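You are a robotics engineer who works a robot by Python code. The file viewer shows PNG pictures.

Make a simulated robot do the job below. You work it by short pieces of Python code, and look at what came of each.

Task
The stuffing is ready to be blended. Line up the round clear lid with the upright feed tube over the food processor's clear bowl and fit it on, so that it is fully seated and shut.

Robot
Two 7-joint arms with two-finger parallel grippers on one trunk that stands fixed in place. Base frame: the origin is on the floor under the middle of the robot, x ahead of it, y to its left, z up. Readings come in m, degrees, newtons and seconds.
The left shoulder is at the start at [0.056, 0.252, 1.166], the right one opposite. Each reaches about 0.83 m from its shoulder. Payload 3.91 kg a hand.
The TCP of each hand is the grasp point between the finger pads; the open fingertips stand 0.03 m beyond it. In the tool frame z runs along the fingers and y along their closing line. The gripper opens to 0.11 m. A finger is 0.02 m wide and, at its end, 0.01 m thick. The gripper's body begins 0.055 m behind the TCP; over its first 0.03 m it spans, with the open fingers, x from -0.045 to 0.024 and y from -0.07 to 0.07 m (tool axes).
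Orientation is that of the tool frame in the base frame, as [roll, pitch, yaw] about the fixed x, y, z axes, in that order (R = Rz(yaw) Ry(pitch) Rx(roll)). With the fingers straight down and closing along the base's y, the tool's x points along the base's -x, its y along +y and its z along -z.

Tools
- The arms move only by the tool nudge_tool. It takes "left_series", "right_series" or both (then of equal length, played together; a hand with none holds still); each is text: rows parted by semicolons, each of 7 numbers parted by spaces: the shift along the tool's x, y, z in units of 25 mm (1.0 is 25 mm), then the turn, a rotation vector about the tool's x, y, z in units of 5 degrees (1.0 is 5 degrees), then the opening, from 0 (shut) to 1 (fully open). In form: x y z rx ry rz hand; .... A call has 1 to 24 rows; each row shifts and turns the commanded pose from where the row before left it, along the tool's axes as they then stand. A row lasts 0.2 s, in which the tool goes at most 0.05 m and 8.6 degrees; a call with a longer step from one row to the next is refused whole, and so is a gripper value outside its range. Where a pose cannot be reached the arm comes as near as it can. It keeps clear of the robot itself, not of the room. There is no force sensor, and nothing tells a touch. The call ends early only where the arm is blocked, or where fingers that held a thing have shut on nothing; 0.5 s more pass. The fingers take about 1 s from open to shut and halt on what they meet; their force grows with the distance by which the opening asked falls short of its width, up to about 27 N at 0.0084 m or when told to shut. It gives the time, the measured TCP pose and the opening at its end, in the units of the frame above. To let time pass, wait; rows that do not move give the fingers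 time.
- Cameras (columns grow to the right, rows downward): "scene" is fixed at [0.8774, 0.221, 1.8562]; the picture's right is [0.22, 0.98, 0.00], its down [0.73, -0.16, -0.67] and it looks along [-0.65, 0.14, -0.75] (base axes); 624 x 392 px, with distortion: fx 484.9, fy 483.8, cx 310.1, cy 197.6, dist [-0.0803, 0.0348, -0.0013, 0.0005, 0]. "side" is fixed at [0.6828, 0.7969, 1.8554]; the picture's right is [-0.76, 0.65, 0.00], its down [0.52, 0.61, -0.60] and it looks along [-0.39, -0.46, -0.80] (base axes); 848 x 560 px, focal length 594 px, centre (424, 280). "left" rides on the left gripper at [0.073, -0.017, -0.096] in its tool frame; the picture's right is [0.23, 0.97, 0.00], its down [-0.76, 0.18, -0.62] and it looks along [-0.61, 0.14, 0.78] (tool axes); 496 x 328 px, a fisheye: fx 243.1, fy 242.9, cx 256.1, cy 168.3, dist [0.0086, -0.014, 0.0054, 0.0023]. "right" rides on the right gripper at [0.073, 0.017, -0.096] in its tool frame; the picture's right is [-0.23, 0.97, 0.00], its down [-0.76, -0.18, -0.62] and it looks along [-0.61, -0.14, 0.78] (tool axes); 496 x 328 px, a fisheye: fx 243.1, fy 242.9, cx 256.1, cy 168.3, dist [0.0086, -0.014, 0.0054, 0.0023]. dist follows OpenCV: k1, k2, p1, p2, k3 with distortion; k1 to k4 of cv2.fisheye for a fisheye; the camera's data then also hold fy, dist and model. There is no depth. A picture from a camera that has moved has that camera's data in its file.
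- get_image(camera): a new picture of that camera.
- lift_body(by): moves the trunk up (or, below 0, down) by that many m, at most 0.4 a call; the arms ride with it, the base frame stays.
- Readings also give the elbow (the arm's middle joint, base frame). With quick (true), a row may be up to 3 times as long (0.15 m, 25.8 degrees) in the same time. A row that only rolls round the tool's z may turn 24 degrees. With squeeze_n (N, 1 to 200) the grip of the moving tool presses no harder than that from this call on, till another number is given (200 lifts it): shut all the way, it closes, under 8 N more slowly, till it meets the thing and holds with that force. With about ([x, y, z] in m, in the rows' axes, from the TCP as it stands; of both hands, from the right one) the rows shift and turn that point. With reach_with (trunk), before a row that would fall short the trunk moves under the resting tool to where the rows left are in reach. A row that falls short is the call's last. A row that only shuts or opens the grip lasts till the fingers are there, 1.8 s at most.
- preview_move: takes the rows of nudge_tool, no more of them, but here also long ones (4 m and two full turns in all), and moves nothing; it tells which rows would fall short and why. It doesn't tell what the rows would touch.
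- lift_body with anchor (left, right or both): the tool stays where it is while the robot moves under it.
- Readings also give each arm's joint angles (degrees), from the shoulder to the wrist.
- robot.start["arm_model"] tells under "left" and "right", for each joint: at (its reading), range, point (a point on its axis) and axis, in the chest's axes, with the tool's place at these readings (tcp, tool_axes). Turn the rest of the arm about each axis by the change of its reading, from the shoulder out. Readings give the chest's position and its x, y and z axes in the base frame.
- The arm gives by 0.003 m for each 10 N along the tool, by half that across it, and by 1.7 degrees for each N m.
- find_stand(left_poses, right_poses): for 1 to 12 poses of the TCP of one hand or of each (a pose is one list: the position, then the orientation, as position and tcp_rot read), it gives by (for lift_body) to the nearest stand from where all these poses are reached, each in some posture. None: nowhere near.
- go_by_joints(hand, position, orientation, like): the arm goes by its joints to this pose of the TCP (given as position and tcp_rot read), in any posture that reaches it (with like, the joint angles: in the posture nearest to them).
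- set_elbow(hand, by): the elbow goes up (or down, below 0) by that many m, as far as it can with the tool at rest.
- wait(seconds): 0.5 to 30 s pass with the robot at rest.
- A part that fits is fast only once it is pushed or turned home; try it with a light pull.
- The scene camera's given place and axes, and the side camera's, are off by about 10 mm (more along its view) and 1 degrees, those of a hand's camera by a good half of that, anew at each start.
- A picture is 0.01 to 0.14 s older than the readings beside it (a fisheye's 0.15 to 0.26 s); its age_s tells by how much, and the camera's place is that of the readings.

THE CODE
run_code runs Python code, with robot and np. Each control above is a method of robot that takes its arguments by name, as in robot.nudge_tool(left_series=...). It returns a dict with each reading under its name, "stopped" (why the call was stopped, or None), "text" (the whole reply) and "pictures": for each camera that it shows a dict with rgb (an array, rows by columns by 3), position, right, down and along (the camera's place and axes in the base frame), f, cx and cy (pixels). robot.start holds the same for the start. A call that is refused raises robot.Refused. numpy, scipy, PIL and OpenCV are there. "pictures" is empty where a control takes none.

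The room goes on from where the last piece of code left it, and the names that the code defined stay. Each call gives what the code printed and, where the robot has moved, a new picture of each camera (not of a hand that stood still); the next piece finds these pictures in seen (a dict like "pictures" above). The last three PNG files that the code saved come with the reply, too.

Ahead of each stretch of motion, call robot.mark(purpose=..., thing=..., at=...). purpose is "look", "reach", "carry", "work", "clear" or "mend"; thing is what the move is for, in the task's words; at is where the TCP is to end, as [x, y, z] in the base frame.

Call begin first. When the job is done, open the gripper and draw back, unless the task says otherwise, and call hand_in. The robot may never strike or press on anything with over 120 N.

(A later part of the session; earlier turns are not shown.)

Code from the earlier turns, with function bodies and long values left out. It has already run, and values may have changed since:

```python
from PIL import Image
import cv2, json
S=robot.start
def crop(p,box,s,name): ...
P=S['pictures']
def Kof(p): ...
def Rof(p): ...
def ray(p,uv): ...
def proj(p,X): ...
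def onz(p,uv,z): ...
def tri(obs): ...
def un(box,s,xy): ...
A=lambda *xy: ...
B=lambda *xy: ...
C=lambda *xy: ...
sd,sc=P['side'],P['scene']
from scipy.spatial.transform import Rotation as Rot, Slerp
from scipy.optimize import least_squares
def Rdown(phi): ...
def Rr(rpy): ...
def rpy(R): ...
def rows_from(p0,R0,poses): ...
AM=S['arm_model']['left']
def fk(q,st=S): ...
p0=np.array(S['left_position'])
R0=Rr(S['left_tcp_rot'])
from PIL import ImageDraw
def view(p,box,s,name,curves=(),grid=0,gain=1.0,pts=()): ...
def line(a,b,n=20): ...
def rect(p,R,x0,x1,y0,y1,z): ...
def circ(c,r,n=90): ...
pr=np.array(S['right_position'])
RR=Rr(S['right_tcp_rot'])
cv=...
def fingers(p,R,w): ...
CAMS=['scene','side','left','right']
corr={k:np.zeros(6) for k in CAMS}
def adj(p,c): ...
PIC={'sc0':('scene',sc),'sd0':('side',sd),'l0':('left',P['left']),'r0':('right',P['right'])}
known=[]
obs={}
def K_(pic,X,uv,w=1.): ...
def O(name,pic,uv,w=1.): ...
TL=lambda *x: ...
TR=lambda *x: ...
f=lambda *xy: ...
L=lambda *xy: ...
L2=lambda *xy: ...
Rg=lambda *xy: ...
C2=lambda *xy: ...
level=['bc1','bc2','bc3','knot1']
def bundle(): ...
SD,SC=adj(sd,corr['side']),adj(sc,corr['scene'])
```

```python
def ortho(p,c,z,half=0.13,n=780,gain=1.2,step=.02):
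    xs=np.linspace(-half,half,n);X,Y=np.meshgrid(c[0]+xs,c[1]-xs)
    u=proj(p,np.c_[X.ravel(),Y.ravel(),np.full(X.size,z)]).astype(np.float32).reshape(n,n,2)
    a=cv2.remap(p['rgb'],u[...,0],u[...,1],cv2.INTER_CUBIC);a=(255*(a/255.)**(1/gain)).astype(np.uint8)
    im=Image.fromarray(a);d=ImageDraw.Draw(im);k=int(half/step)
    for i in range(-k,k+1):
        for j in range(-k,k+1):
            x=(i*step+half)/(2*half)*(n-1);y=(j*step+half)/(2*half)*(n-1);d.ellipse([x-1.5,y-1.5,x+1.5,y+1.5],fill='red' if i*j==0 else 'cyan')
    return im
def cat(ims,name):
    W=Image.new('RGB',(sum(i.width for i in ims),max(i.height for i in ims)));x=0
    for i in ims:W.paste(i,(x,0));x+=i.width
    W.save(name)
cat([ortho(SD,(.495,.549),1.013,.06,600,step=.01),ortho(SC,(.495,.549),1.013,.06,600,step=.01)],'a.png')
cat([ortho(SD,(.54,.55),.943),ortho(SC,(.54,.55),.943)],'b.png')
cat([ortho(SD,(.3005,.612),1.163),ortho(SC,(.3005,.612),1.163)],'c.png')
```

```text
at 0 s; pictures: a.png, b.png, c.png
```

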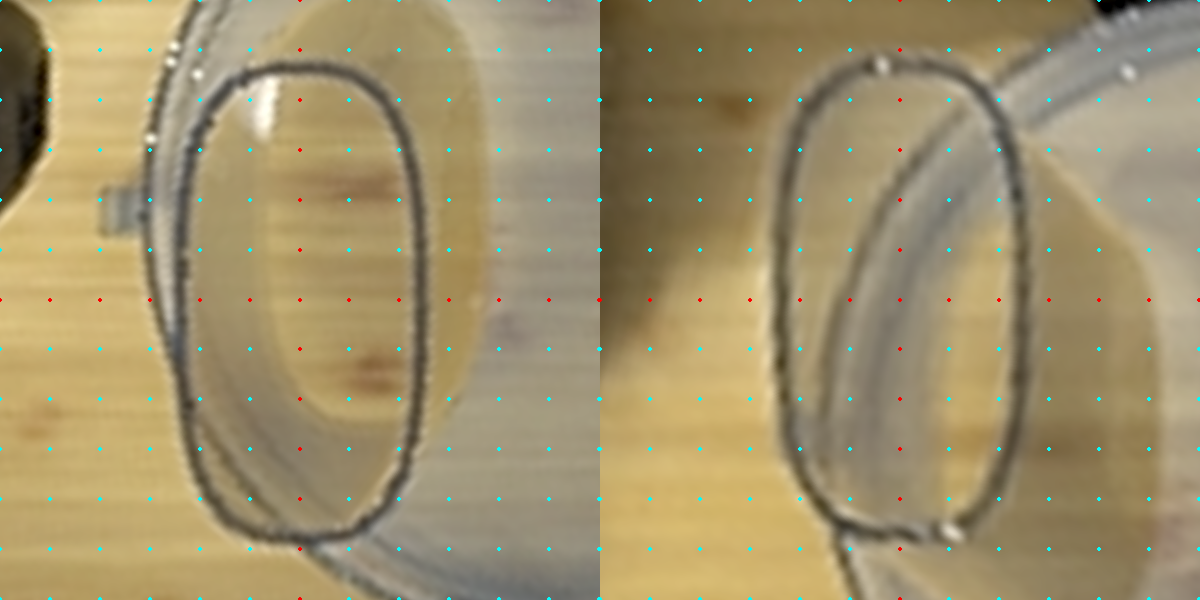

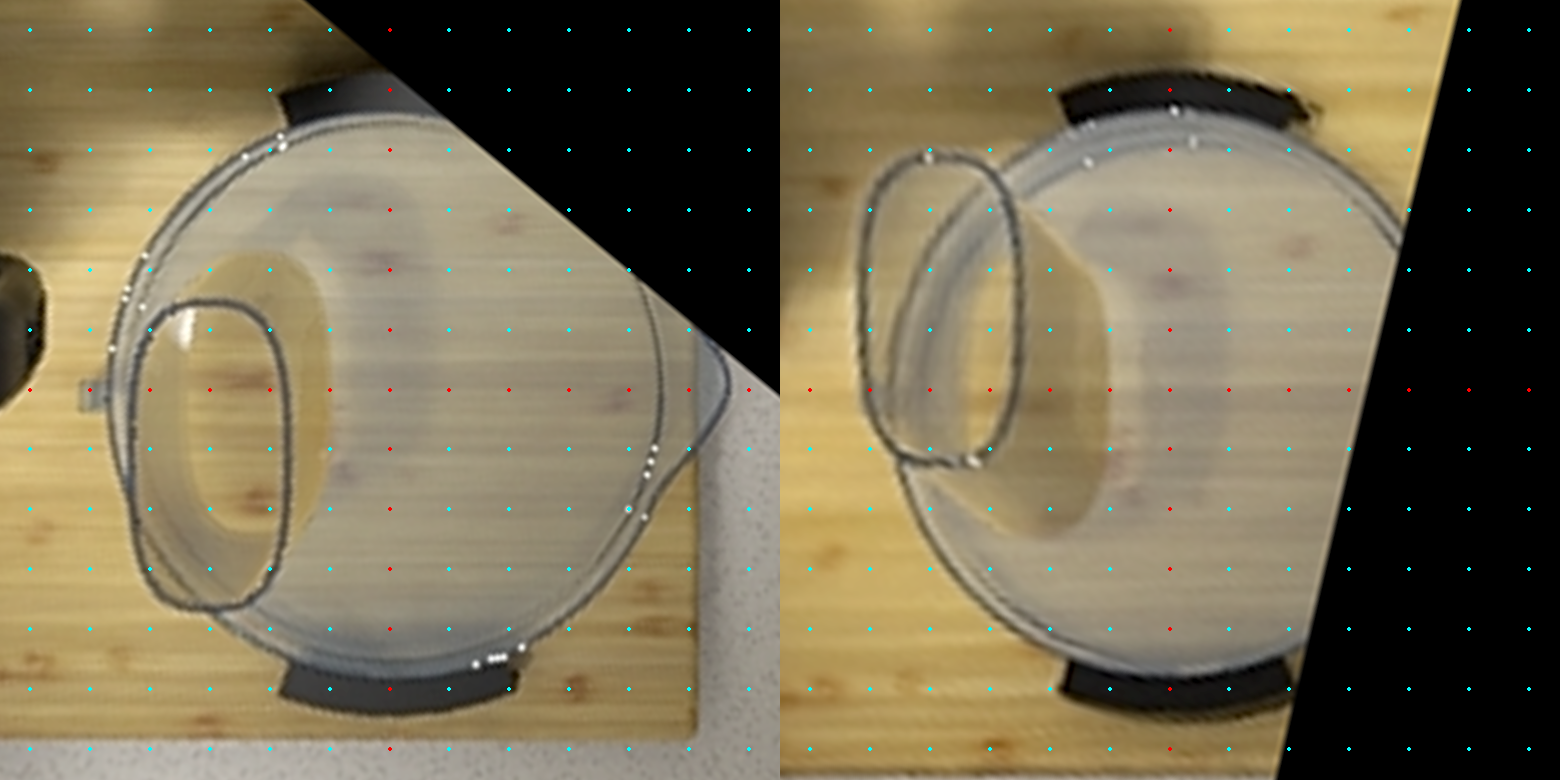

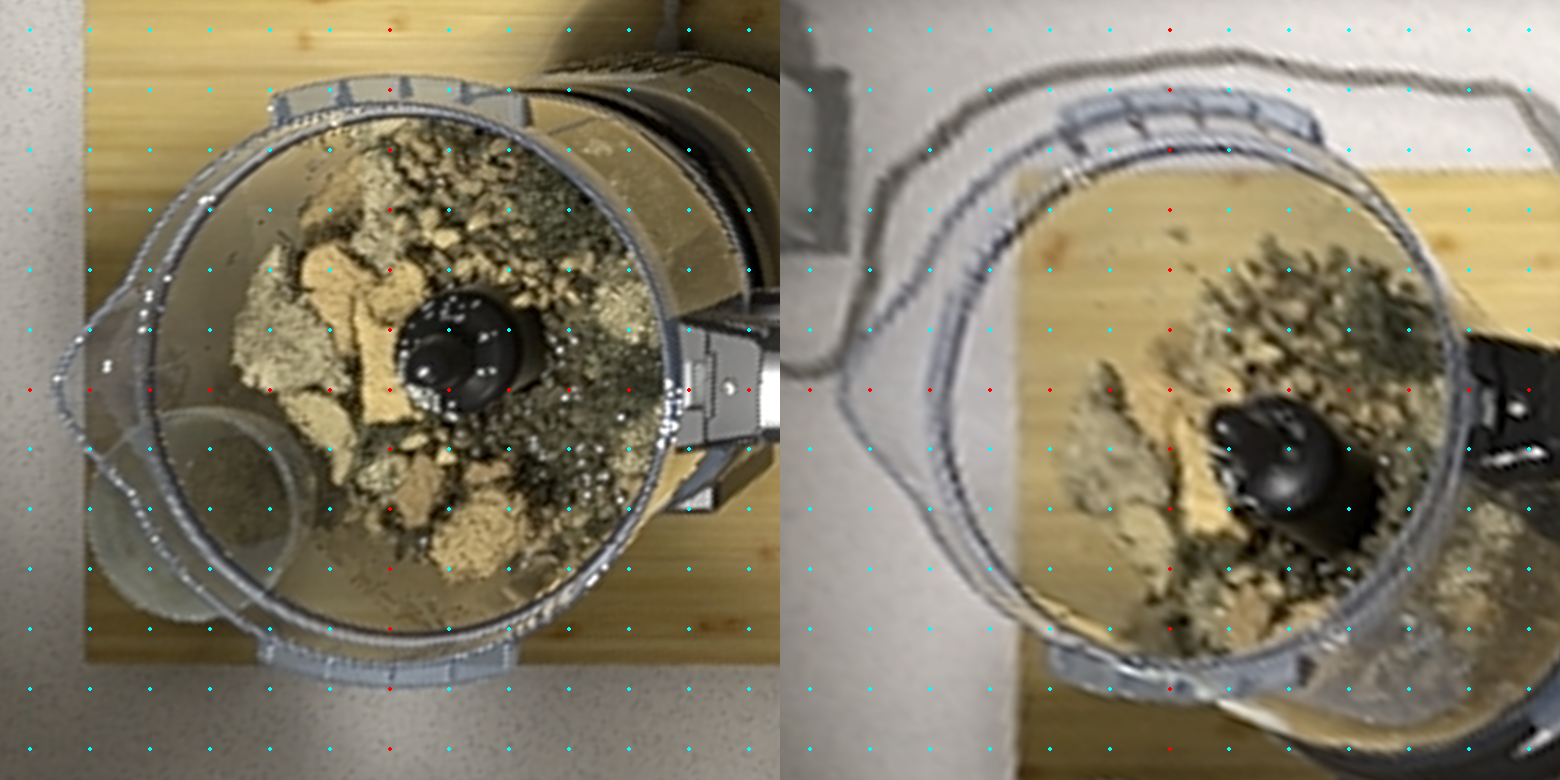

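```python
def Rg_(phi,lean): return Rdown(phi)@Rot.from_euler('y',-lean,degrees=True).as_matrix()  # body leans toward tool +x
print(Rg_(271,12)[:,2])
from scipy.interpolate import PchipInterpolator
def path(W,step=.032,turn=7.,nmin=4,n=None):
    # W rows: x y z phi lean grip ; smooth path with eased ends
    W=np.array(W,float);D=np.diff(W,axis=0)
    cost=lambda D:np.maximum(np.linalg.norm(D[:,:3],axis=1)/step,np.hypot(D[:,3],D[:,4])/turn)+1e-9
    s=np.r_[0,np.cumsum(cost(D))];F=PchipInterpolator(s,W,axis=0);t=np.linspace(0,s[-1],600)
    c=np.r_[0,np.cumsum(cost(np.diff(F(t),axis=0)))]
    n=n or max(nmin,int(np.ceil(c[-1]+1.5)))
    w=np.ones(n);w[0]=w[-1]=.45
    if n>3:w[1]=w[-2]=.8
    V=F(np.interp(np.cumsum(w)/w.sum()*c[-1],c,t))
    return [(v[:3],Rg_(v[3],v[4]),float(np.clip(v[5],0,1))) for v in V]
lo,hi=np.array(AM['range']).T
def ik(p,R,q):
    def r(x):
        a,b,_=fk(x);return np.r_[(a-p)*1000,Rot.from_matrix(R.T@b).as_rotvec(degrees=True)*5,(x-q)*.05]
    return least_squares(r,np.clip(q,lo+.01,hi-.01),bounds=(lo,hi)).x
for lean in (8,14):
    app=path([[*p0,180,0,1],[.45,.46,1.26,255,lean*.8,.8],[.495,.549-.1*np.tan(np.radians(lean)),1.085,271,lean,.75]])
    rest=[([.495,.549,.985],Rg_(271,lean),.75),([.56,.535,1.02],Rg_(271,lean),.75),([.56,.535,1.2],Rg_(280,lean),.75),([.53,.55,1.255],Rg_(340,lean),.75),([.44,.59,1.255],Rg_(400,lean),.75),([.345,.611,1.255],Rg_(449,lean),.75),([.345,.611,1.2],Rg_(449,lean),.75),([.345,.611,1.30],Rg_(449,lean),.75)]
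    q=np.array(AM['at'])
    for i,(p,R,g) in enumerate(app+rest):
        q=ik(np.array(p),R,q)
        if i>=len(app)-1: a=fk(q);print(np.round(q),a[0],'elbow',a[2][3],'wrist',a[2][5])
    print(len(app),robot.preview_move(left_series=rows_from(p0,R0,app[1::2]+[app[-1]]+rest))['text'])
```

```text
[-0.0036  0.2079 -0.9781]
[ -9. 127.  19.  83. -65.  78. -81.] [0.495  0.5349 1.085 ] elbow [0.1912 0.514  1.3251] wrist [0.4954 0.5085 1.2732]
[-19. 124.  18.  84. -69.  66. -80.] [0.495 0.549 0.985] elbow [0.2089 0.5239 1.2881] wrist [0.4954 0.5225 1.1732]
[-29. 134.  26.  67. -60.  72. -86.] [0.56  0.535 1.02 ] elbow [0.2635 0.4842 1.2891] wrist [0.5604 0.5085 1.2082]
[-21. 142.  29.  47. -54.  95. -89.] [0.56  0.535 1.2  ] elbow [0.2662 0.4448 1.3413] wrist [0.5645 0.5089 1.3881]
[-26. 147.  31.  23. -52. 114. -42.] [0.5299 0.55   1.2549] elbow [0.2933 0.4212 1.3305] wrist [0.5547 0.5408 1.4431]
[ -3. 134.  16.  50. -46. 109.  22.] [0.4401 0.5901 1.255 ] elbow [0.1864 0.4887 1.364 ] wrist [0.4603 0.607  1.4432]
[ 27. 132. -12.  71. -40. 100.  68.] [0.345 0.611 1.255] elbow [0.0733 0.503  1.3874] wrist [0.3455 0.6374 1.4432]
[ 30. 129. -17.  80. -43.  92.  70.] [0.345 0.611 1.2  ] elbow [0.0618 0.5167 1.3715] wrist [0.3455 0.6374 1.3882]
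[ 23. 136.  -9.  62. -37. 106.  65.] [0.345 0.611 1.3  ] elbow [0.0893 0.4888 1.4008] wrist [0.3454 0.6373 1.4882]
19 every row is in reach
[ -8. 129.  19.  87. -70.  78. -76.] [0.495  0.5241 1.085 ] elbow [0.1952 0.5062 1.334 ] wrist [0.4957 0.4781 1.2694]
[-19. 126.  17.  87. -75.  66. -74.] [0.495 0.549 0.985] elbow [0.2138 0.5182 1.2941] wrist [0.4957 0.503  1.1694]
[-28. 135.  25.  70. -66.  71. -81.] [0.56  0.535 1.02 ] elbow [0.2656 0.4793 1.2945] wrist [0.5607 0.489  1.2044]
[-20. 143.  28.  50. -59.  94. -86.] [0.56  0.535 1.2  ] elbow [0.2654 0.4411 1.3462] wrist [0.5679 0.4896 1.3843]
[-26. 147.  31.  27. -56. 115. -41.] [0.5229 0.5475 1.2499] elbow [0.2917 0.4213 1.3327] wrist [0.562  0.5298 1.435 ]
[ -9. 136.  14.  41. -41. 115.  17.] [0.44   0.5901 1.255 ] elbow [0.214  0.4773 1.357 ] wrist [0.4752 0.6195 1.4394]
[ 24. 134. -16.  67. -31. 102.  63.] [0.345  0.6111 1.255 ] elbow [0.0853 0.4986 1.3911] wrist [0.3459 0.6569 1.4394]
[ 27. 131. -20.  76. -34.  93.  65.] [0.345 0.611 1.2  ] elbow [0.0736 0.5115 1.3774] wrist [0.3458 0.6569 1.3844]
[ 20. 137. -13.  57. -29. 109.  61.] [0.345 0.611 1.3  ] elbow [0.1024 0.486  1.4014] wrist [0.3458 0.6568 1.4844]
19 left hand would fall short: row 14, 15 (row 14: joint 2, 6 at its end (1 is at the shoulder); short by 0.016 m and 15.0 degrees; another posture of the arm reaches the last pose; with reach_with the robot looks for a place from which the rows are in reach)
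at 0 s; pictures: scene, side
```

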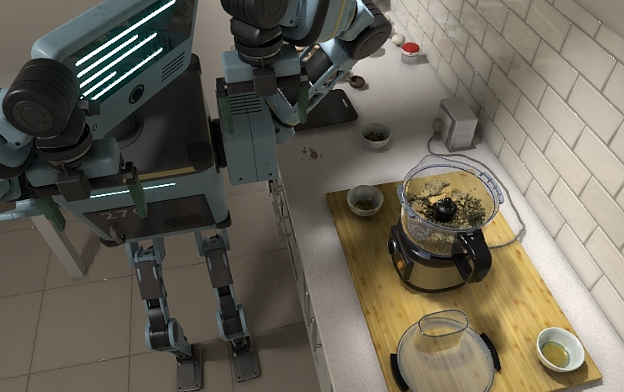

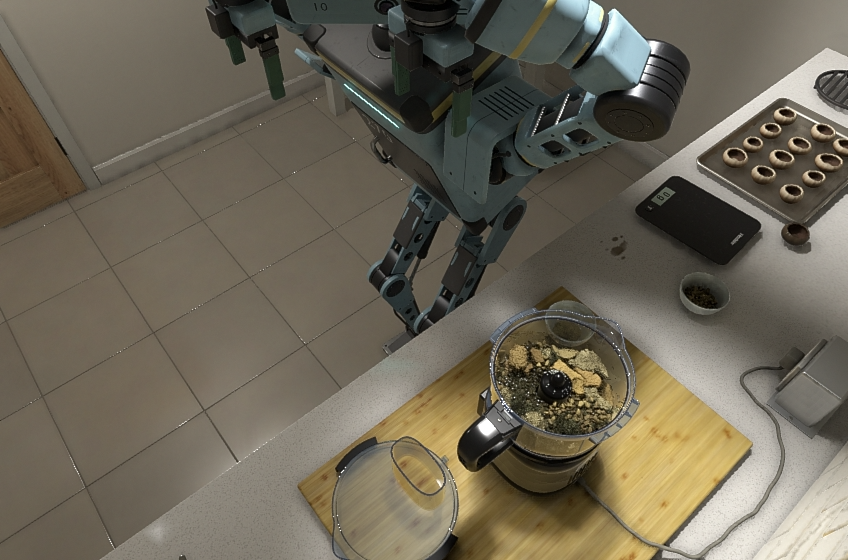

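```python
LEAN=10
cmd=[p0.copy(),R0.copy()]
def go(poses,**kw):
    global st
    st=robot.nudge_tool(left_series=rows_from(cmd[0],cmd[1],poses),**kw)
    cmd[0],cmd[1]=np.array(poses[-1][0],float),poses[-1][1]
    print(st['text'])
    print('err mm',(np.array(st['left_position'])-cmd[0])*1000,'deg',Rot.from_matrix(Rr(st['left_tcp_rot'])@cmd[1].T).as_rotvec(degrees=True))
    return st
pre=[.496,.535,1.075]
app=path([[*p0,180,0,1],[.45,.46,1.26,255,8,.85],[*pre,271,LEAN,.75]])
robot.mark(purpose='reach',thing='clear lid, by its feed tube',at=[.495,.549,.985])
go(app);
```

```text
time: 4.5
left_position: [0.4957, 0.5353, 1.0752]
left_tcp_rot: [179.8, 9.9, -89.0]
left_gripper_width: 0.0831
left_joint angles: [-9.6, 127.3, 18.6, 83.9, -66.5, 76.9, -80.1]
left_elbow: [0.1924, 0.5099, 1.3241]
right_position: [0.3654, 0.0058, 1.3441]
right_tcp_rot: [180.0, 0.1, -180.0]
right_gripper_width: 0.1101
right_joint angles: [153.8, 6.4, -74.9, 74.9, -52.9, 115.2, -97.4]
right_elbow: [0.3095, -0.2621, 1.3858]
left joints allow a turn about the tool's z of: [90.0, -260.0]
trunk travel left (down, up): [-0.427, 0.087]
chest position: [0.0375, 0.0009, 1.1746]
chest axes: [[0.9149, 0.0, -0.4038], [0.0, 1.0, 0.0], [0.4038, 0.0, 0.9149]]
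err mm [-0.3  0.3  0.2] deg [-0.1034  0.1952  0.0346]
at 4 s; pictures: scene, left, side
```

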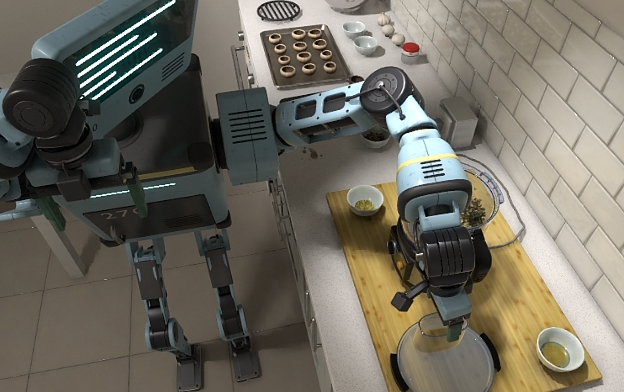

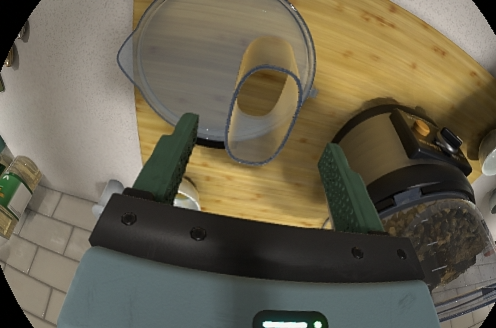

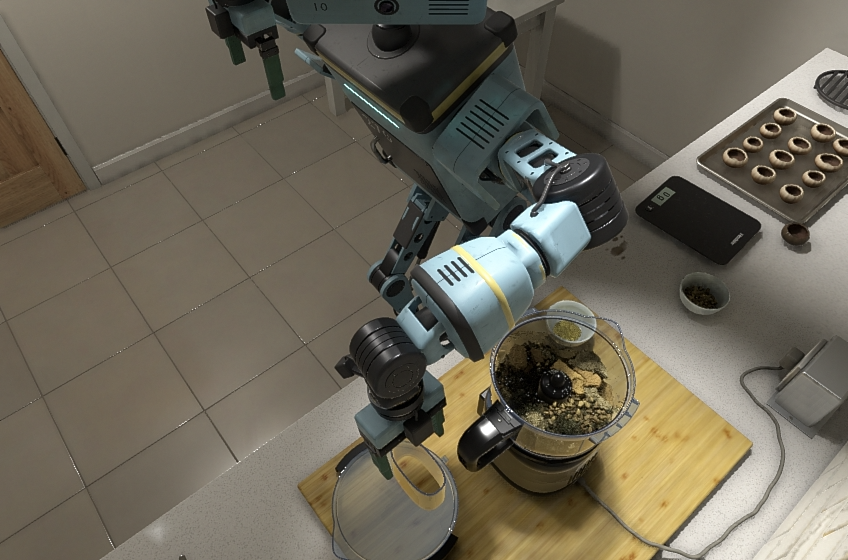

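```python
P1=dict(seen);st1=st
def frames(q,s):
    T=np.eye(4);Cx=np.array(s['chest axes']).T;c=np.array(s['chest position']);out=[]
    for i in range(7):
        out.append((c+Cx@(T@np.r_[AM['point'][i],1])[:3],Cx@T[:3,:3]@np.array(AM['axis'][i])))
        R=Rot.from_rotvec(np.array(AM['axis'][i])*np.radians(q[i]-AM['at'][i])).as_matrix();p=np.array(AM['point'][i])
        M=np.eye(4);M[:3,:3]=R;M[:3,3]=p-R@p;T=T@M
    return out
def fore(q,s):
    F=frames(q,s);w=F[5][0];z=F[4][1];y=F[5][1];return w,np.c_[np.cross(y,z),y,z]
def sup(a,b,z,e=4,n=60):
    t=np.linspace(0,2*np.pi,n,endpoint=False);r=(abs(np.cos(t)/a)**e+abs(np.sin(t)/b)**e)**(-1/e);return np.c_[r*np.cos(t),r*np.sin(t),0*t+z]
w,Rf=fore(st['left_joint angles'],st);print(w,Rf)
cv=[(line([0,0,0],[0,0,.3],16)@Rf.T+w,'cyan'),(sup(.06,.06,.105)@Rf.T+w,'red'),(sup(.06,.06,.16)@Rf.T+w,'magenta')]
sd1,sc1,l1=[adj(P1[k],corr[k]) for k in('side','scene','left')]
cat([view(sd1,(320,180,640,490),3,None,cv,gain=1.3),view(sc1,(360,70,520,350),3.3,None,cv,gain=1.3)],'a.png')
Rz=lambda a:Rot.from_euler('z',a,degrees=True).as_matrix()
tube=sup(.024,.047,0,3.2)@Rz(1).T+[.4952,.549,1.013]
pc=np.array(st['left_position']);Rc=Rr(st['left_tcp_rot'])
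view(l1,(100,0,400,200),4.5,'b.png',[(tube,'red'),(circ([.54,.549,.943],.094),'yellow'),(fingers(pc,Rc,.083),'red')])
w0,Rf0=fore(S['left_joint angles'],S)
cv=[(line([0,0,0],[0,0,.3],16)@Rf0.T+w0,'cyan'),(sup(.06,.06,.105)@Rf0.T+w0,'red'),(sup(.06,.06,.16)@Rf0.T+w0,'magenta')]
view(SD,(400,0,700,150),4,'c.png',cv)
```

```text
[0.497  0.5031 1.2634] [[ 0.2294  0.1544 -0.961 ]
 [-0.2032  0.9732  0.1077]
 [ 0.9519  0.1705  0.2546]]
at 4 s; pictures: a.png, b.png, c.png
```

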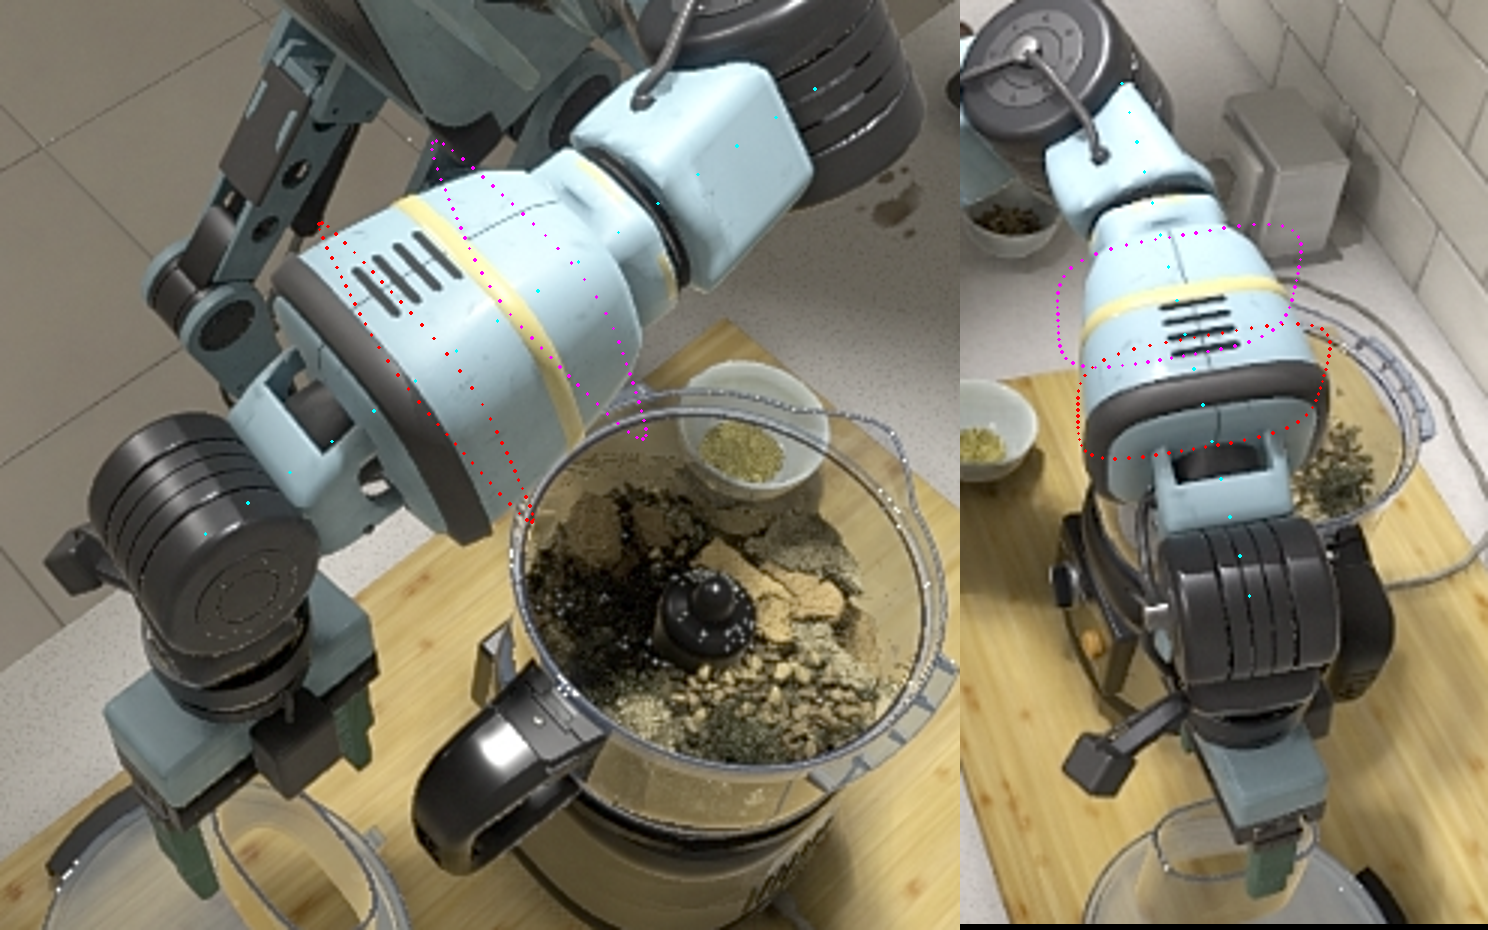

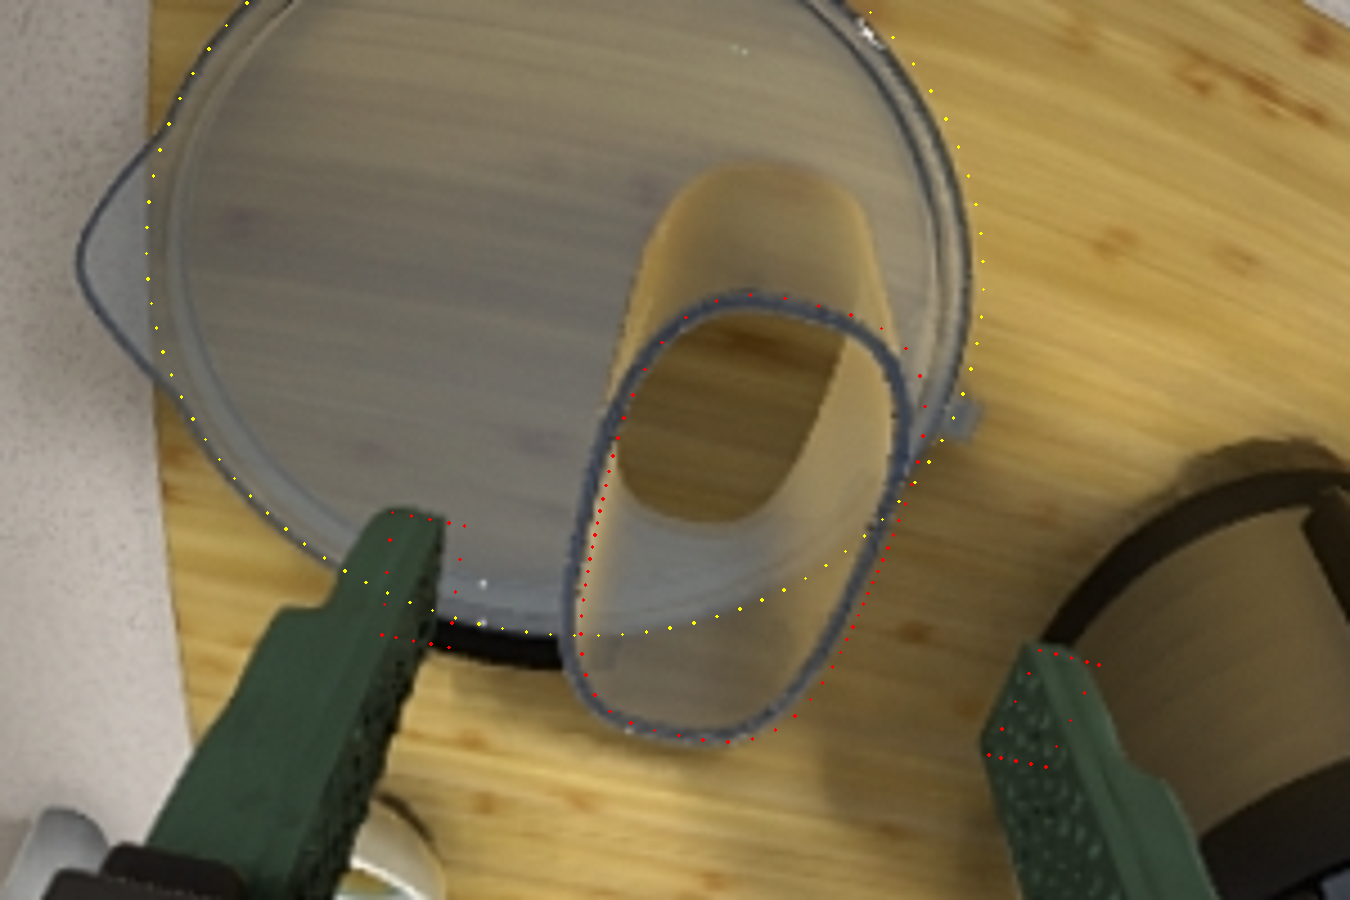

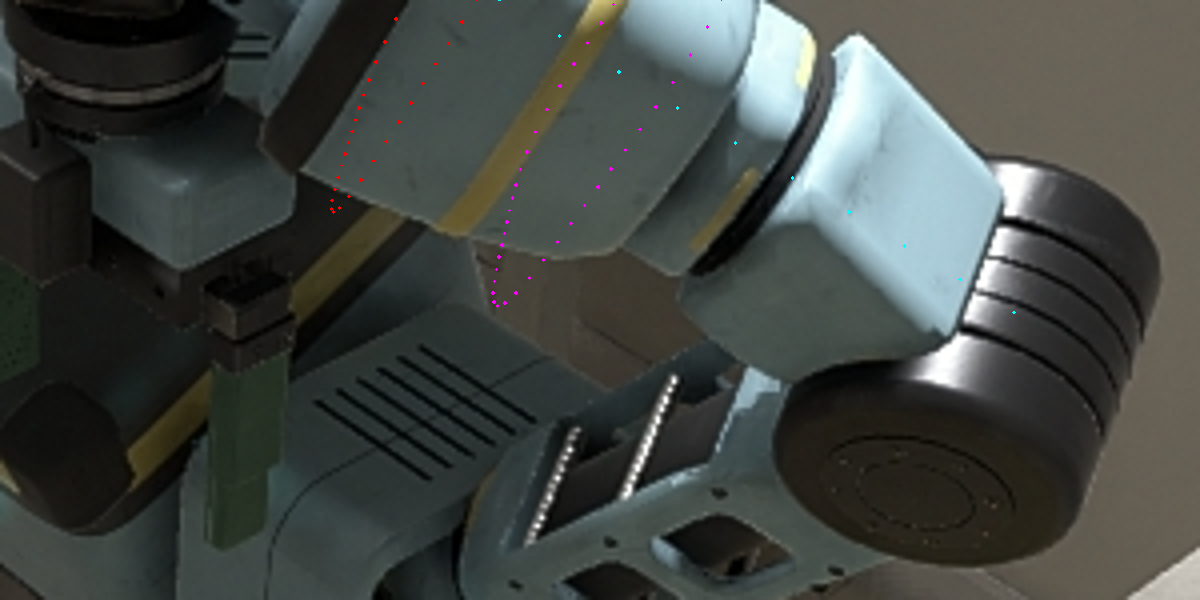

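```python
BC=np.array([.3005,.612,1.168])
arc=lambda r,a0,a1,z:np.array([[BC[0]+r*np.cos(t),BC[1]+r*np.sin(t),z] for t in np.radians(np.linspace(a0,a1,20))])
OB=np.vstack([circ(BC,.094),arc(.103,-116,-64,1.168),line([.39,.594,1.158],[.45,.594,1.155]),line([.45,.594,1.155],[.473,.594,1.13])])
def clear(q,s):
    w,Rf=fore(q,s);X=np.vstack([sup(a,a,z) for z in np.arange(.07,.28,.005) for a in [np.interp(z,[.07,.14,.18,.19,.28],[.06,.058,.045,.04,.04])]])@Rf.T+w
    Lc=(OB-w)@Rf;ins=((Lc[:,0]/.06)**4+(Lc[:,1]/.06)**4<1)&(Lc[:,2]>.07)&(Lc[:,2]<.16)
    return np.linalg.norm(X[:,None]-OB[None],axis=2).min()*(-1 if ins.any() else 1)
def ik2(p,R,q,s,j2=None):
    def r(x):
        a,b,_=fk(x,s);return np.r_[(a-p)*1000,Rot.from_matrix(R.T@b).as_rotvec(degrees=True)*5,(x-q)*.02,0 if j2 is None else x[1]-j2]
    return least_squares(r,np.clip(q,lo+.01,hi-.01),bounds=(lo,hi)).x
q1=np.array(st['left_joint angles'])
for dz in (0,.08):
  s=dict(st);s['chest position']=np.array(st['chest position'])+[0,0,dz]
  for j2 in (None,140,146):
    for lean in (10,16):
      for z in (.985,1.003):
        q=ik2(np.array([.496,.546,z]),Rg_(271,lean),q1,s,j2);print(dz,j2,lean,z,np.round(q),fk(q,s)[2][3],round(clear(q,s),4))
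```

```text
0 None 10 0.985 [-19. 125.  17.  85. -70.  66. -78.] [0.2122 0.5202 1.2921] 0.0037
0 None 10 1.003 [-17. 125.  17.  85. -70.  68. -78.] [0.2075 0.5198 1.2985] 0.0155
0 None 16 0.985 [-19. 128.  16.  88. -75.  65. -72.] [0.219  0.5116 1.3009] 0.0125
0 None 16 1.003 [-17. 128.  16.  88. -75.  67. -73.] [0.2138 0.5113 1.3076] 0.0231
0 140 10 0.985 [-16. 140.  -2.  85. -49.  52. -87.] [0.2424 0.4679 1.3415] 0.0268
0 140 10 1.003 [-14. 140.  -2.  85. -49.  54. -88.] [0.2355 0.4679 1.3486] 0.036
0 140 16 0.985 [-16. 140.  -0.  88. -59.  53. -78.] [0.2433 0.467  1.3417] 0.0347
0 140 16 1.003 [-14. 140.  -0.  88. -59.  55. -79.] [0.2362 0.467  1.3489] 0.0437
0 146 10 0.985 [-17. 146.  -9.  85. -38.  47. -93.] [0.2568 0.4431 1.3537] 0.0331
0 146 10 1.003 [-15. 146.  -9.  85. -38.  50. -94.] [0.2494 0.4431 1.3614] 0.0417
0 146 16 0.985 [-17. 146.  -7.  88. -50.  48. -83.] [0.2568 0.442  1.3548] 0.0423
0 146 16 1.003 [-15. 146.  -6.  88. -49.  50. -84.] [0.2493 0.442  1.3627] 0.05
0.08 None 10 0.985 [-31. 126.  18.  84. -72.  56. -75.] [0.2377 0.517  1.3403] 0.0211
0.08 None 10 1.003 [-28. 126.  18.  84. -72.  58. -76.] [0.2313 0.5184 1.3481] 0.0317
0.08 None 16 0.985 [-31. 129.  16.  86. -78.  56. -68.] [0.2465 0.508  1.3477] 0.031
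0.08 None 16 1.003 [-28. 128.  16.  87. -77.  58. -69.] [0.2398 0.5095 1.3558] 0.0405
0.08 140 10 0.985 [-28. 140.  -1.  84. -49.  43. -85.] [0.2738 0.4675 1.381 ] 0.0386
0.08 140 10 1.003 [-25. 140.  -2.  84. -49.  44. -86.] [0.2668 0.4677 1.3914] 0.0486
0.08 140 16 0.985 [-28. 140.   1.  86. -62.  44. -74.] [0.275  0.4665 1.3806] 0.0479
0.08 140 16 1.003 [-25. 140.   1.  87. -61.  46. -75.] [0.268  0.4667 1.3911] 0.0561
0.08 146 10 0.985 [-28. 146.  -8.  84. -37.  38. -93.] [0.29   0.4428 1.3906] 0.0441
0.08 146 10 1.003 [-26. 146.  -8.  84. -37.  40. -93.] [0.2828 0.4429 1.4015] 0.0549
0.08 146 16 0.985 [-28. 146.  -5.  86. -51.  39. -79.] [0.2905 0.4416 1.3913] 0.0536
0.08 146 16 1.003 [-26. 146.  -6.  87. -51.  40. -80.] [0.2832 0.4418 1.4023] 0.0626
at 4 s; pictures: none, as the robot has not moved
```

```python
robot.mark(purpose='reach',thing='clear lid, by its feed tube',at=[.496,.548,.992])
st=robot.set_elbow(hand='left',by=0.04);print(st['text'])
q1=np.array(st['left_joint angles'])
for z in (.985,.992,1.0):
    q=ik2(np.array([.496,.548,z]),Rg_(271,10),q1,st);print(z,np.round(q),round(clear(q,st),4))
```

```text
time: 5.7
left_position: [0.4958, 0.5357, 1.0752]
left_tcp_rot: [179.8, 9.8, -89.0]
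left_gripper_width: 0.0831
left_joint angles: [-6.5, 137.2, 4.2, 83.9, -53.3, 67.5, -85.9]
left_elbow: [0.2062, 0.4768, 1.3614]
right_position: [0.3654, 0.0059, 1.3441]
right_tcp_rot: [180.0, 0.1, -180.0]
right_gripper_width: 0.1101
right_joint angles: [153.9, 6.3, -74.8, 74.8, -52.9, 115.2, -97.4]
right_elbow: [0.3095, -0.2621, 1.3858]
trunk travel left (down, up): [-0.427, 0.087]
chest position: [0.0376, 0.0011, 1.1741]
chest axes: [[0.9145, -0.0001, -0.4046], [0.0, 1.0, -0.0002], [0.4046, 0.0001, 0.9145]]
0.985 [-16. 135.   4.  85. -57.  57. -83.] 0.0191
0.992 [-15. 135.   4.  85. -57.  57. -84.] 0.0232
1.0 [-14. 135.   4.  85. -56.  58. -84.] 0.0279
at 6 s; pictures: scene, side
```

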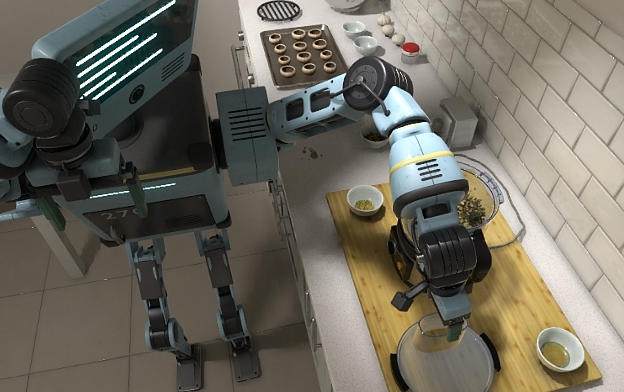

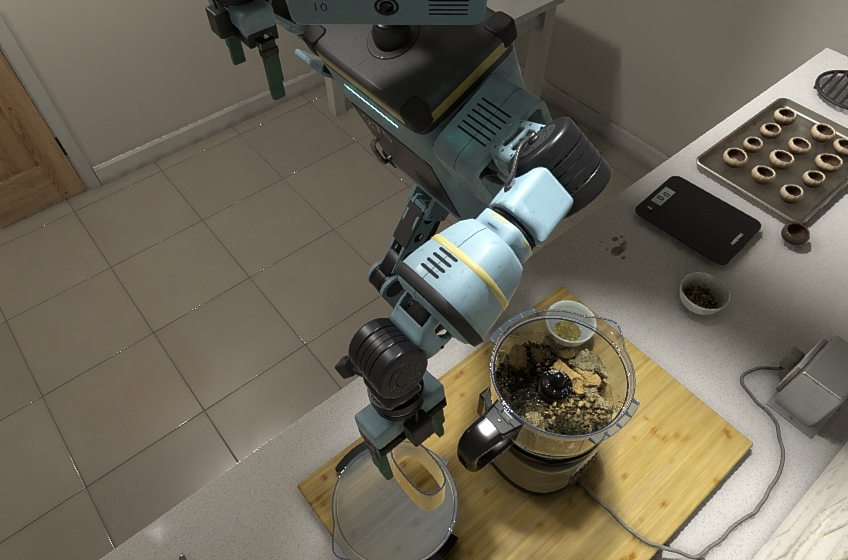

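```python
G=[.4955,.548,.992]
go(path([[*pre,271,LEAN,.75],[*G,271,LEAN,.68]],step=.018));
print(clear(np.array(st['left_joint angles']),st))
```

```text
time: 7.6
left_position: [0.4952, 0.5488, 0.9933]
left_tcp_rot: [179.7, 9.9, -89.0]
left_gripper_width: 0.074
left_joint angles: [-15.8, 132.4, 6.3, 84.8, -59.7, 59.6, -82.5]
left_elbow: [0.2241, 0.4944, 1.3215]
right_position: [0.3652, 0.0058, 1.3441]
right_tcp_rot: [180.0, 0.1, -180.0]
right_gripper_width: 0.1101
right_joint angles: [153.8, 6.4, -74.9, 75.0, -52.9, 115.2, -97.4]
right_elbow: [0.3095, -0.2621, 1.3858]
left joints allow a turn about the tool's z of: [90.0, -260.0]
trunk travel left (down, up): [-0.427, 0.087]
chest position: [0.0373, 0.0009, 1.1747]
chest axes: [[0.915, 0.0, -0.4034], [0.0, 1.0, 0.0], [0.4034, 0.0, 0.915]]
err mm [-0.3  0.8  1.3] deg [-0.1051  0.2937  0.0518]
0.01939385960088406
at 8 s; pictures: scene, left, side
```

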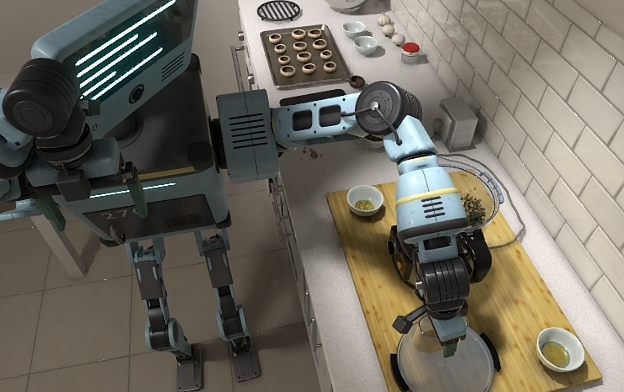

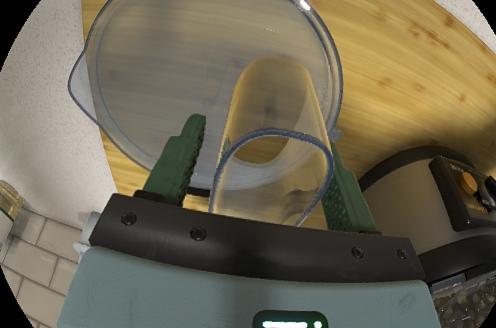

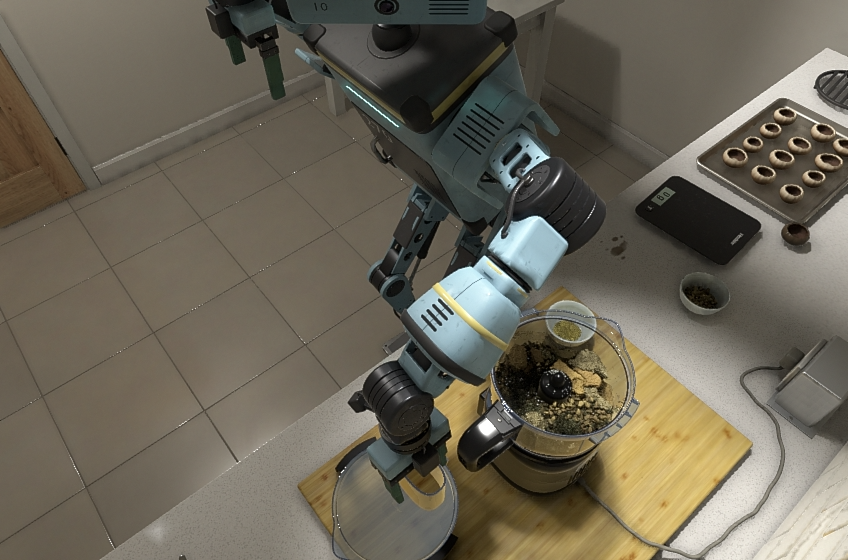

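```python
P2=dict(seen);st2=st
go([(np.array(G),Rg_(271,LEAN),0)]);
P3={k:robot.get_image(camera=k)['pictures'][k] for k in('left','side','scene')};st3=st
l3=adj(P3['left'],corr['left'])
view(l3,(50,0,400,230),4,'a.png',[(tube,'red'),(circ([.54,.549,.943],.094),'yellow')])
```

```text
time: 8.7
left_position: [0.4952, 0.5488, 0.9933]
left_tcp_rot: [179.8, 9.9, -88.9]
left_gripper_width: 0.0518
left_joint angles: [-15.8, 132.4, 6.3, 84.9, -59.7, 59.5, -82.4]
left_elbow: [0.2244, 0.4953, 1.325]
right_position: [0.3654, 0.0058, 1.3441]
right_tcp_rot: [180.0, 0.1, -180.0]
right_gripper_width: 0.1101
right_joint angles: [153.8, 6.4, -74.9, 74.9, -52.9, 115.2, -97.4]
right_elbow: [0.3095, -0.2621, 1.3858]
left joints allow a turn about the tool's z of: [90.0, -260.0]
trunk travel left (down, up): [-0.427, 0.087]
chest position: [0.0374, 0.0009, 1.1747]
chest axes: [[0.915, 0.0, -0.4035], [0.0, 1.0, 0.0], [0.4035, 0.0, 0.915]]
err mm [-0.3  0.8  1.3] deg [-0.1036  0.1951  0.1346]
at 9 s; pictures: scene, left, side, a.png
```

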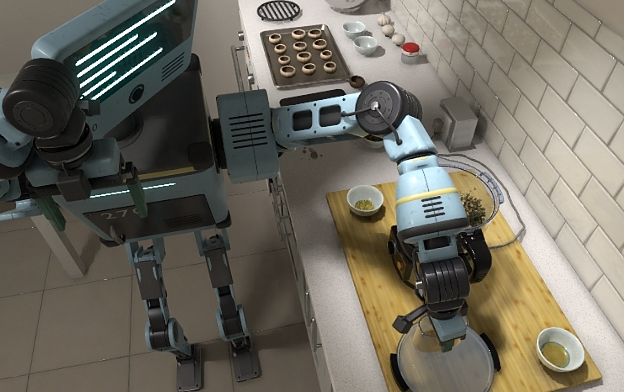

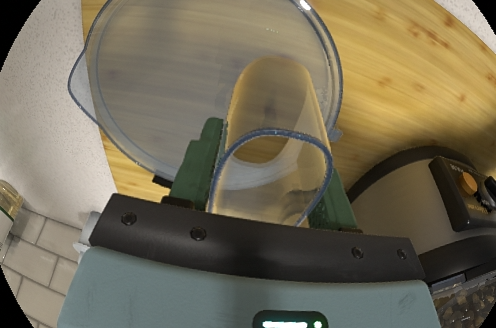

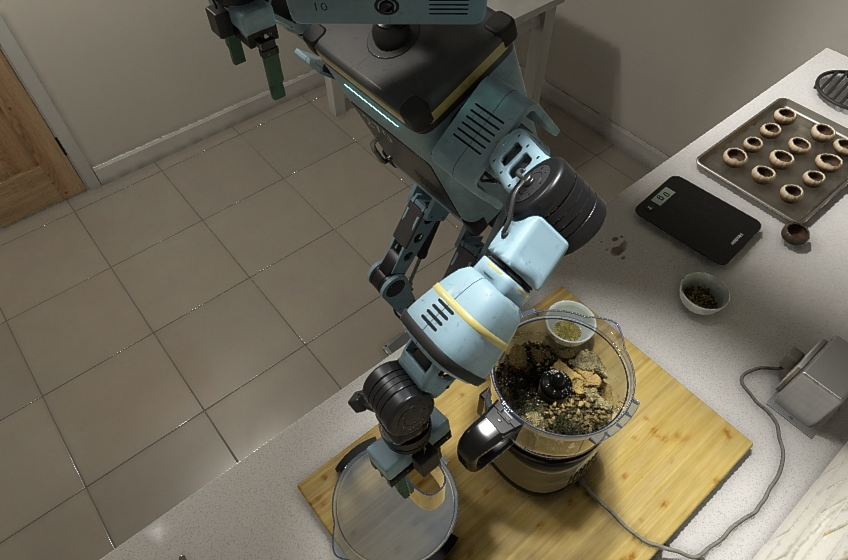

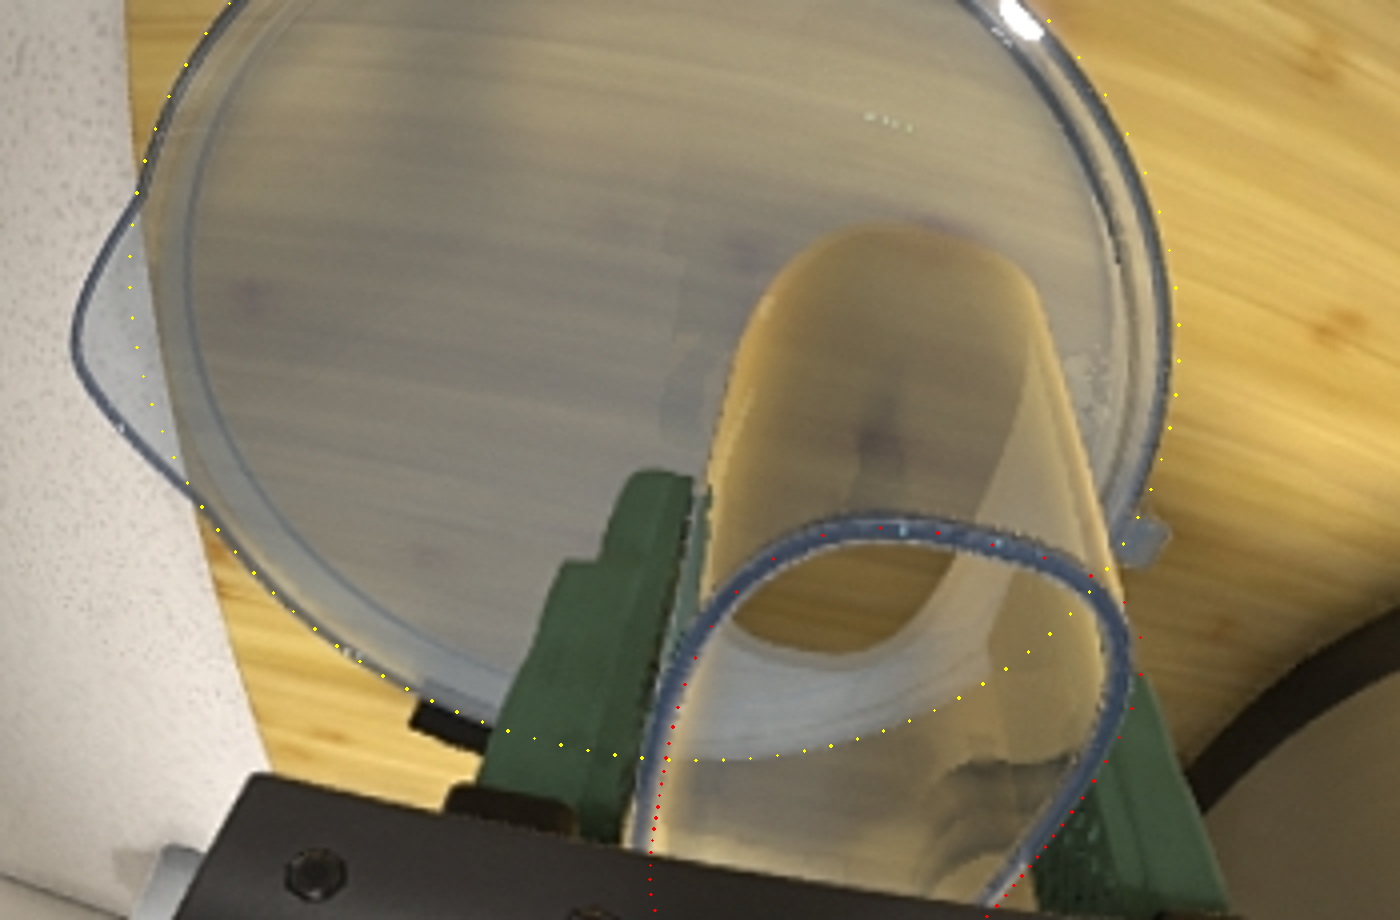

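```python
LC=np.array([.540,.549,.943])
Rgr=Rg_(271,LEAN);off=Rgr.T@(LC-np.array(G))
lidpts=(np.vstack([circ(LC,.095),circ(LC-[0,0,.016],.09),tube,[[.655,.552,.943],[.435,.547,.94]],[LC+[.11*np.cos(t),.11*np.sin(t),-.005] for t in np.radians(np.r_[68:113:5,248:293:5])]])-G)@Rgr
proc=np.vstack([OB]+[circ([*BC[:2],z],.095) for z in np.arange(.93,1.17,.02)]+[line([.39,y,z],[.473,y,z]) for y in(.594,.63) for z in np.arange(1.04,1.16,.01)])
def lid2tcp(ps): return [(p-R@off,R,g) for p,R,g in ps]
full=lid2tcp(path([[*LC,271,LEAN,0],[.548,.535,.978,271,LEAN,0],[.555,.50,1.06,285,LEAN,0],[.53,.485,1.19,340,LEAN,0],[.44,.53,1.222,395,LEAN,0],[.3005,.612,1.212,449,LEAN,0]],step=.028,turn=8.))
print(len(full));q=np.array(st['left_joint angles'])
for p,R,g in full:
    q=ik2(p,R,q,st);X=lidpts@R.T+p
    print(p,np.round(q),round(np.linalg.norm(X[:,None]-proc[None],axis=2).min(),3),round(clear(q,st),3))
print(robot.preview_move(left_series=rows_from(cmd[0],cmd[1],full[-24:]))['text'])
```

```text
27
[0.4985 0.5436 1.0032] [-15. 133.   7.  85. -59.  61. -82.] 0.02 0.03
[0.503  0.5355 1.0233] [-13. 134.   8.  84. -58.  63. -82.] 0.02 0.047
[0.5062 0.5232 1.0483] [-11. 136.   8.  84. -56.  66. -81.] 0.031 0.07
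[0.509  0.5079 1.073 ] [-10. 139.   9.  84. -54.  69. -77.] 0.025 0.094
[0.5114 0.4929 1.0985] [ -9. 142.   9.  83. -51.  72. -71.] 0.028 0.119
[0.5127 0.4823 1.1255] [ -8. 144.  10.  80. -47.  76. -66.] 0.018 0.142
[0.5132 0.4729 1.1512] [ -7. 147.  10.  77. -44.  80. -60.] 0.019 0.163
[0.5134 0.4648 1.1735] [ -7. 147.  12.  74. -43.  85. -52.] 0.019 0.177
[0.5137 0.4579 1.193 ] [ -8. 147.  16.  71. -43.  90. -44.] 0.018 0.188
[0.5141 0.4521 1.21  ] [ -8. 147.  19.  68. -43.  94. -37.] 0.019 0.197
[0.5145 0.4475 1.2244] [ -9. 147.  21.  65. -43.  98. -29.] 0.028 0.205
[0.5149 0.4441 1.2355] [-10. 147.  24.  62. -43. 101. -21.] 0.04 0.21
[0.5146 0.4425 1.2432] [-11. 147.  25.  59. -43. 104. -14.] 0.042 0.21
[0.5117 0.4444 1.2501] [-11. 147.  25.  58. -42. 105.  -7.] 0.043 0.211
[0.5064 0.4494 1.2564] [-10. 147.  23.  57. -40. 106.  -1.] 0.044 0.213
[0.4992 0.4569 1.2619] [ -9. 146.  22.  57. -39. 107.   6.] 0.044 0.215
[0.4904 0.4664 1.2663] [ -7. 145.  20.  57. -37. 107.  12.] 0.039 0.216
[0.4805 0.4773 1.2693] [ -5. 144.  18.  58. -36. 107.  19.] 0.037 0.216
[0.4699 0.489  1.2709] [ -2. 143.  15.  59. -36. 106.  25.] 0.038 0.215
[0.4588 0.5013 1.271 ] [  0. 142.  13.  60. -35. 106.  32.] 0.038 0.214
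[0.4457 0.5153 1.2709] [  3. 140.  10.  62. -35. 105.  38.] 0.038 0.214
[0.4305 0.531  1.2704] [  6. 139.   6.  63. -35. 104.  44.] 0.037 0.214
[0.4134 0.5482 1.2695] [ 10. 137.   3.  65. -35. 104.  50.] 0.037 0.215
[0.3943 0.5666 1.2679] [ 15. 136.  -2.  66. -35. 103.  55.] 0.035 0.215
[0.3734 0.5862 1.2655] [ 19. 134.  -6.  67. -36. 102.  60.] 0.033 0.211
[0.3554 0.6024 1.2628] [ 23. 134. -11.  68. -37. 102.  64.] 0.03 0.205
[0.345  0.6114 1.261 ] [ 25. 133. -13.  69. -37. 101.  66.] 0.028 0.203
every row is in reach
at 9 s; pictures: scene, side
```

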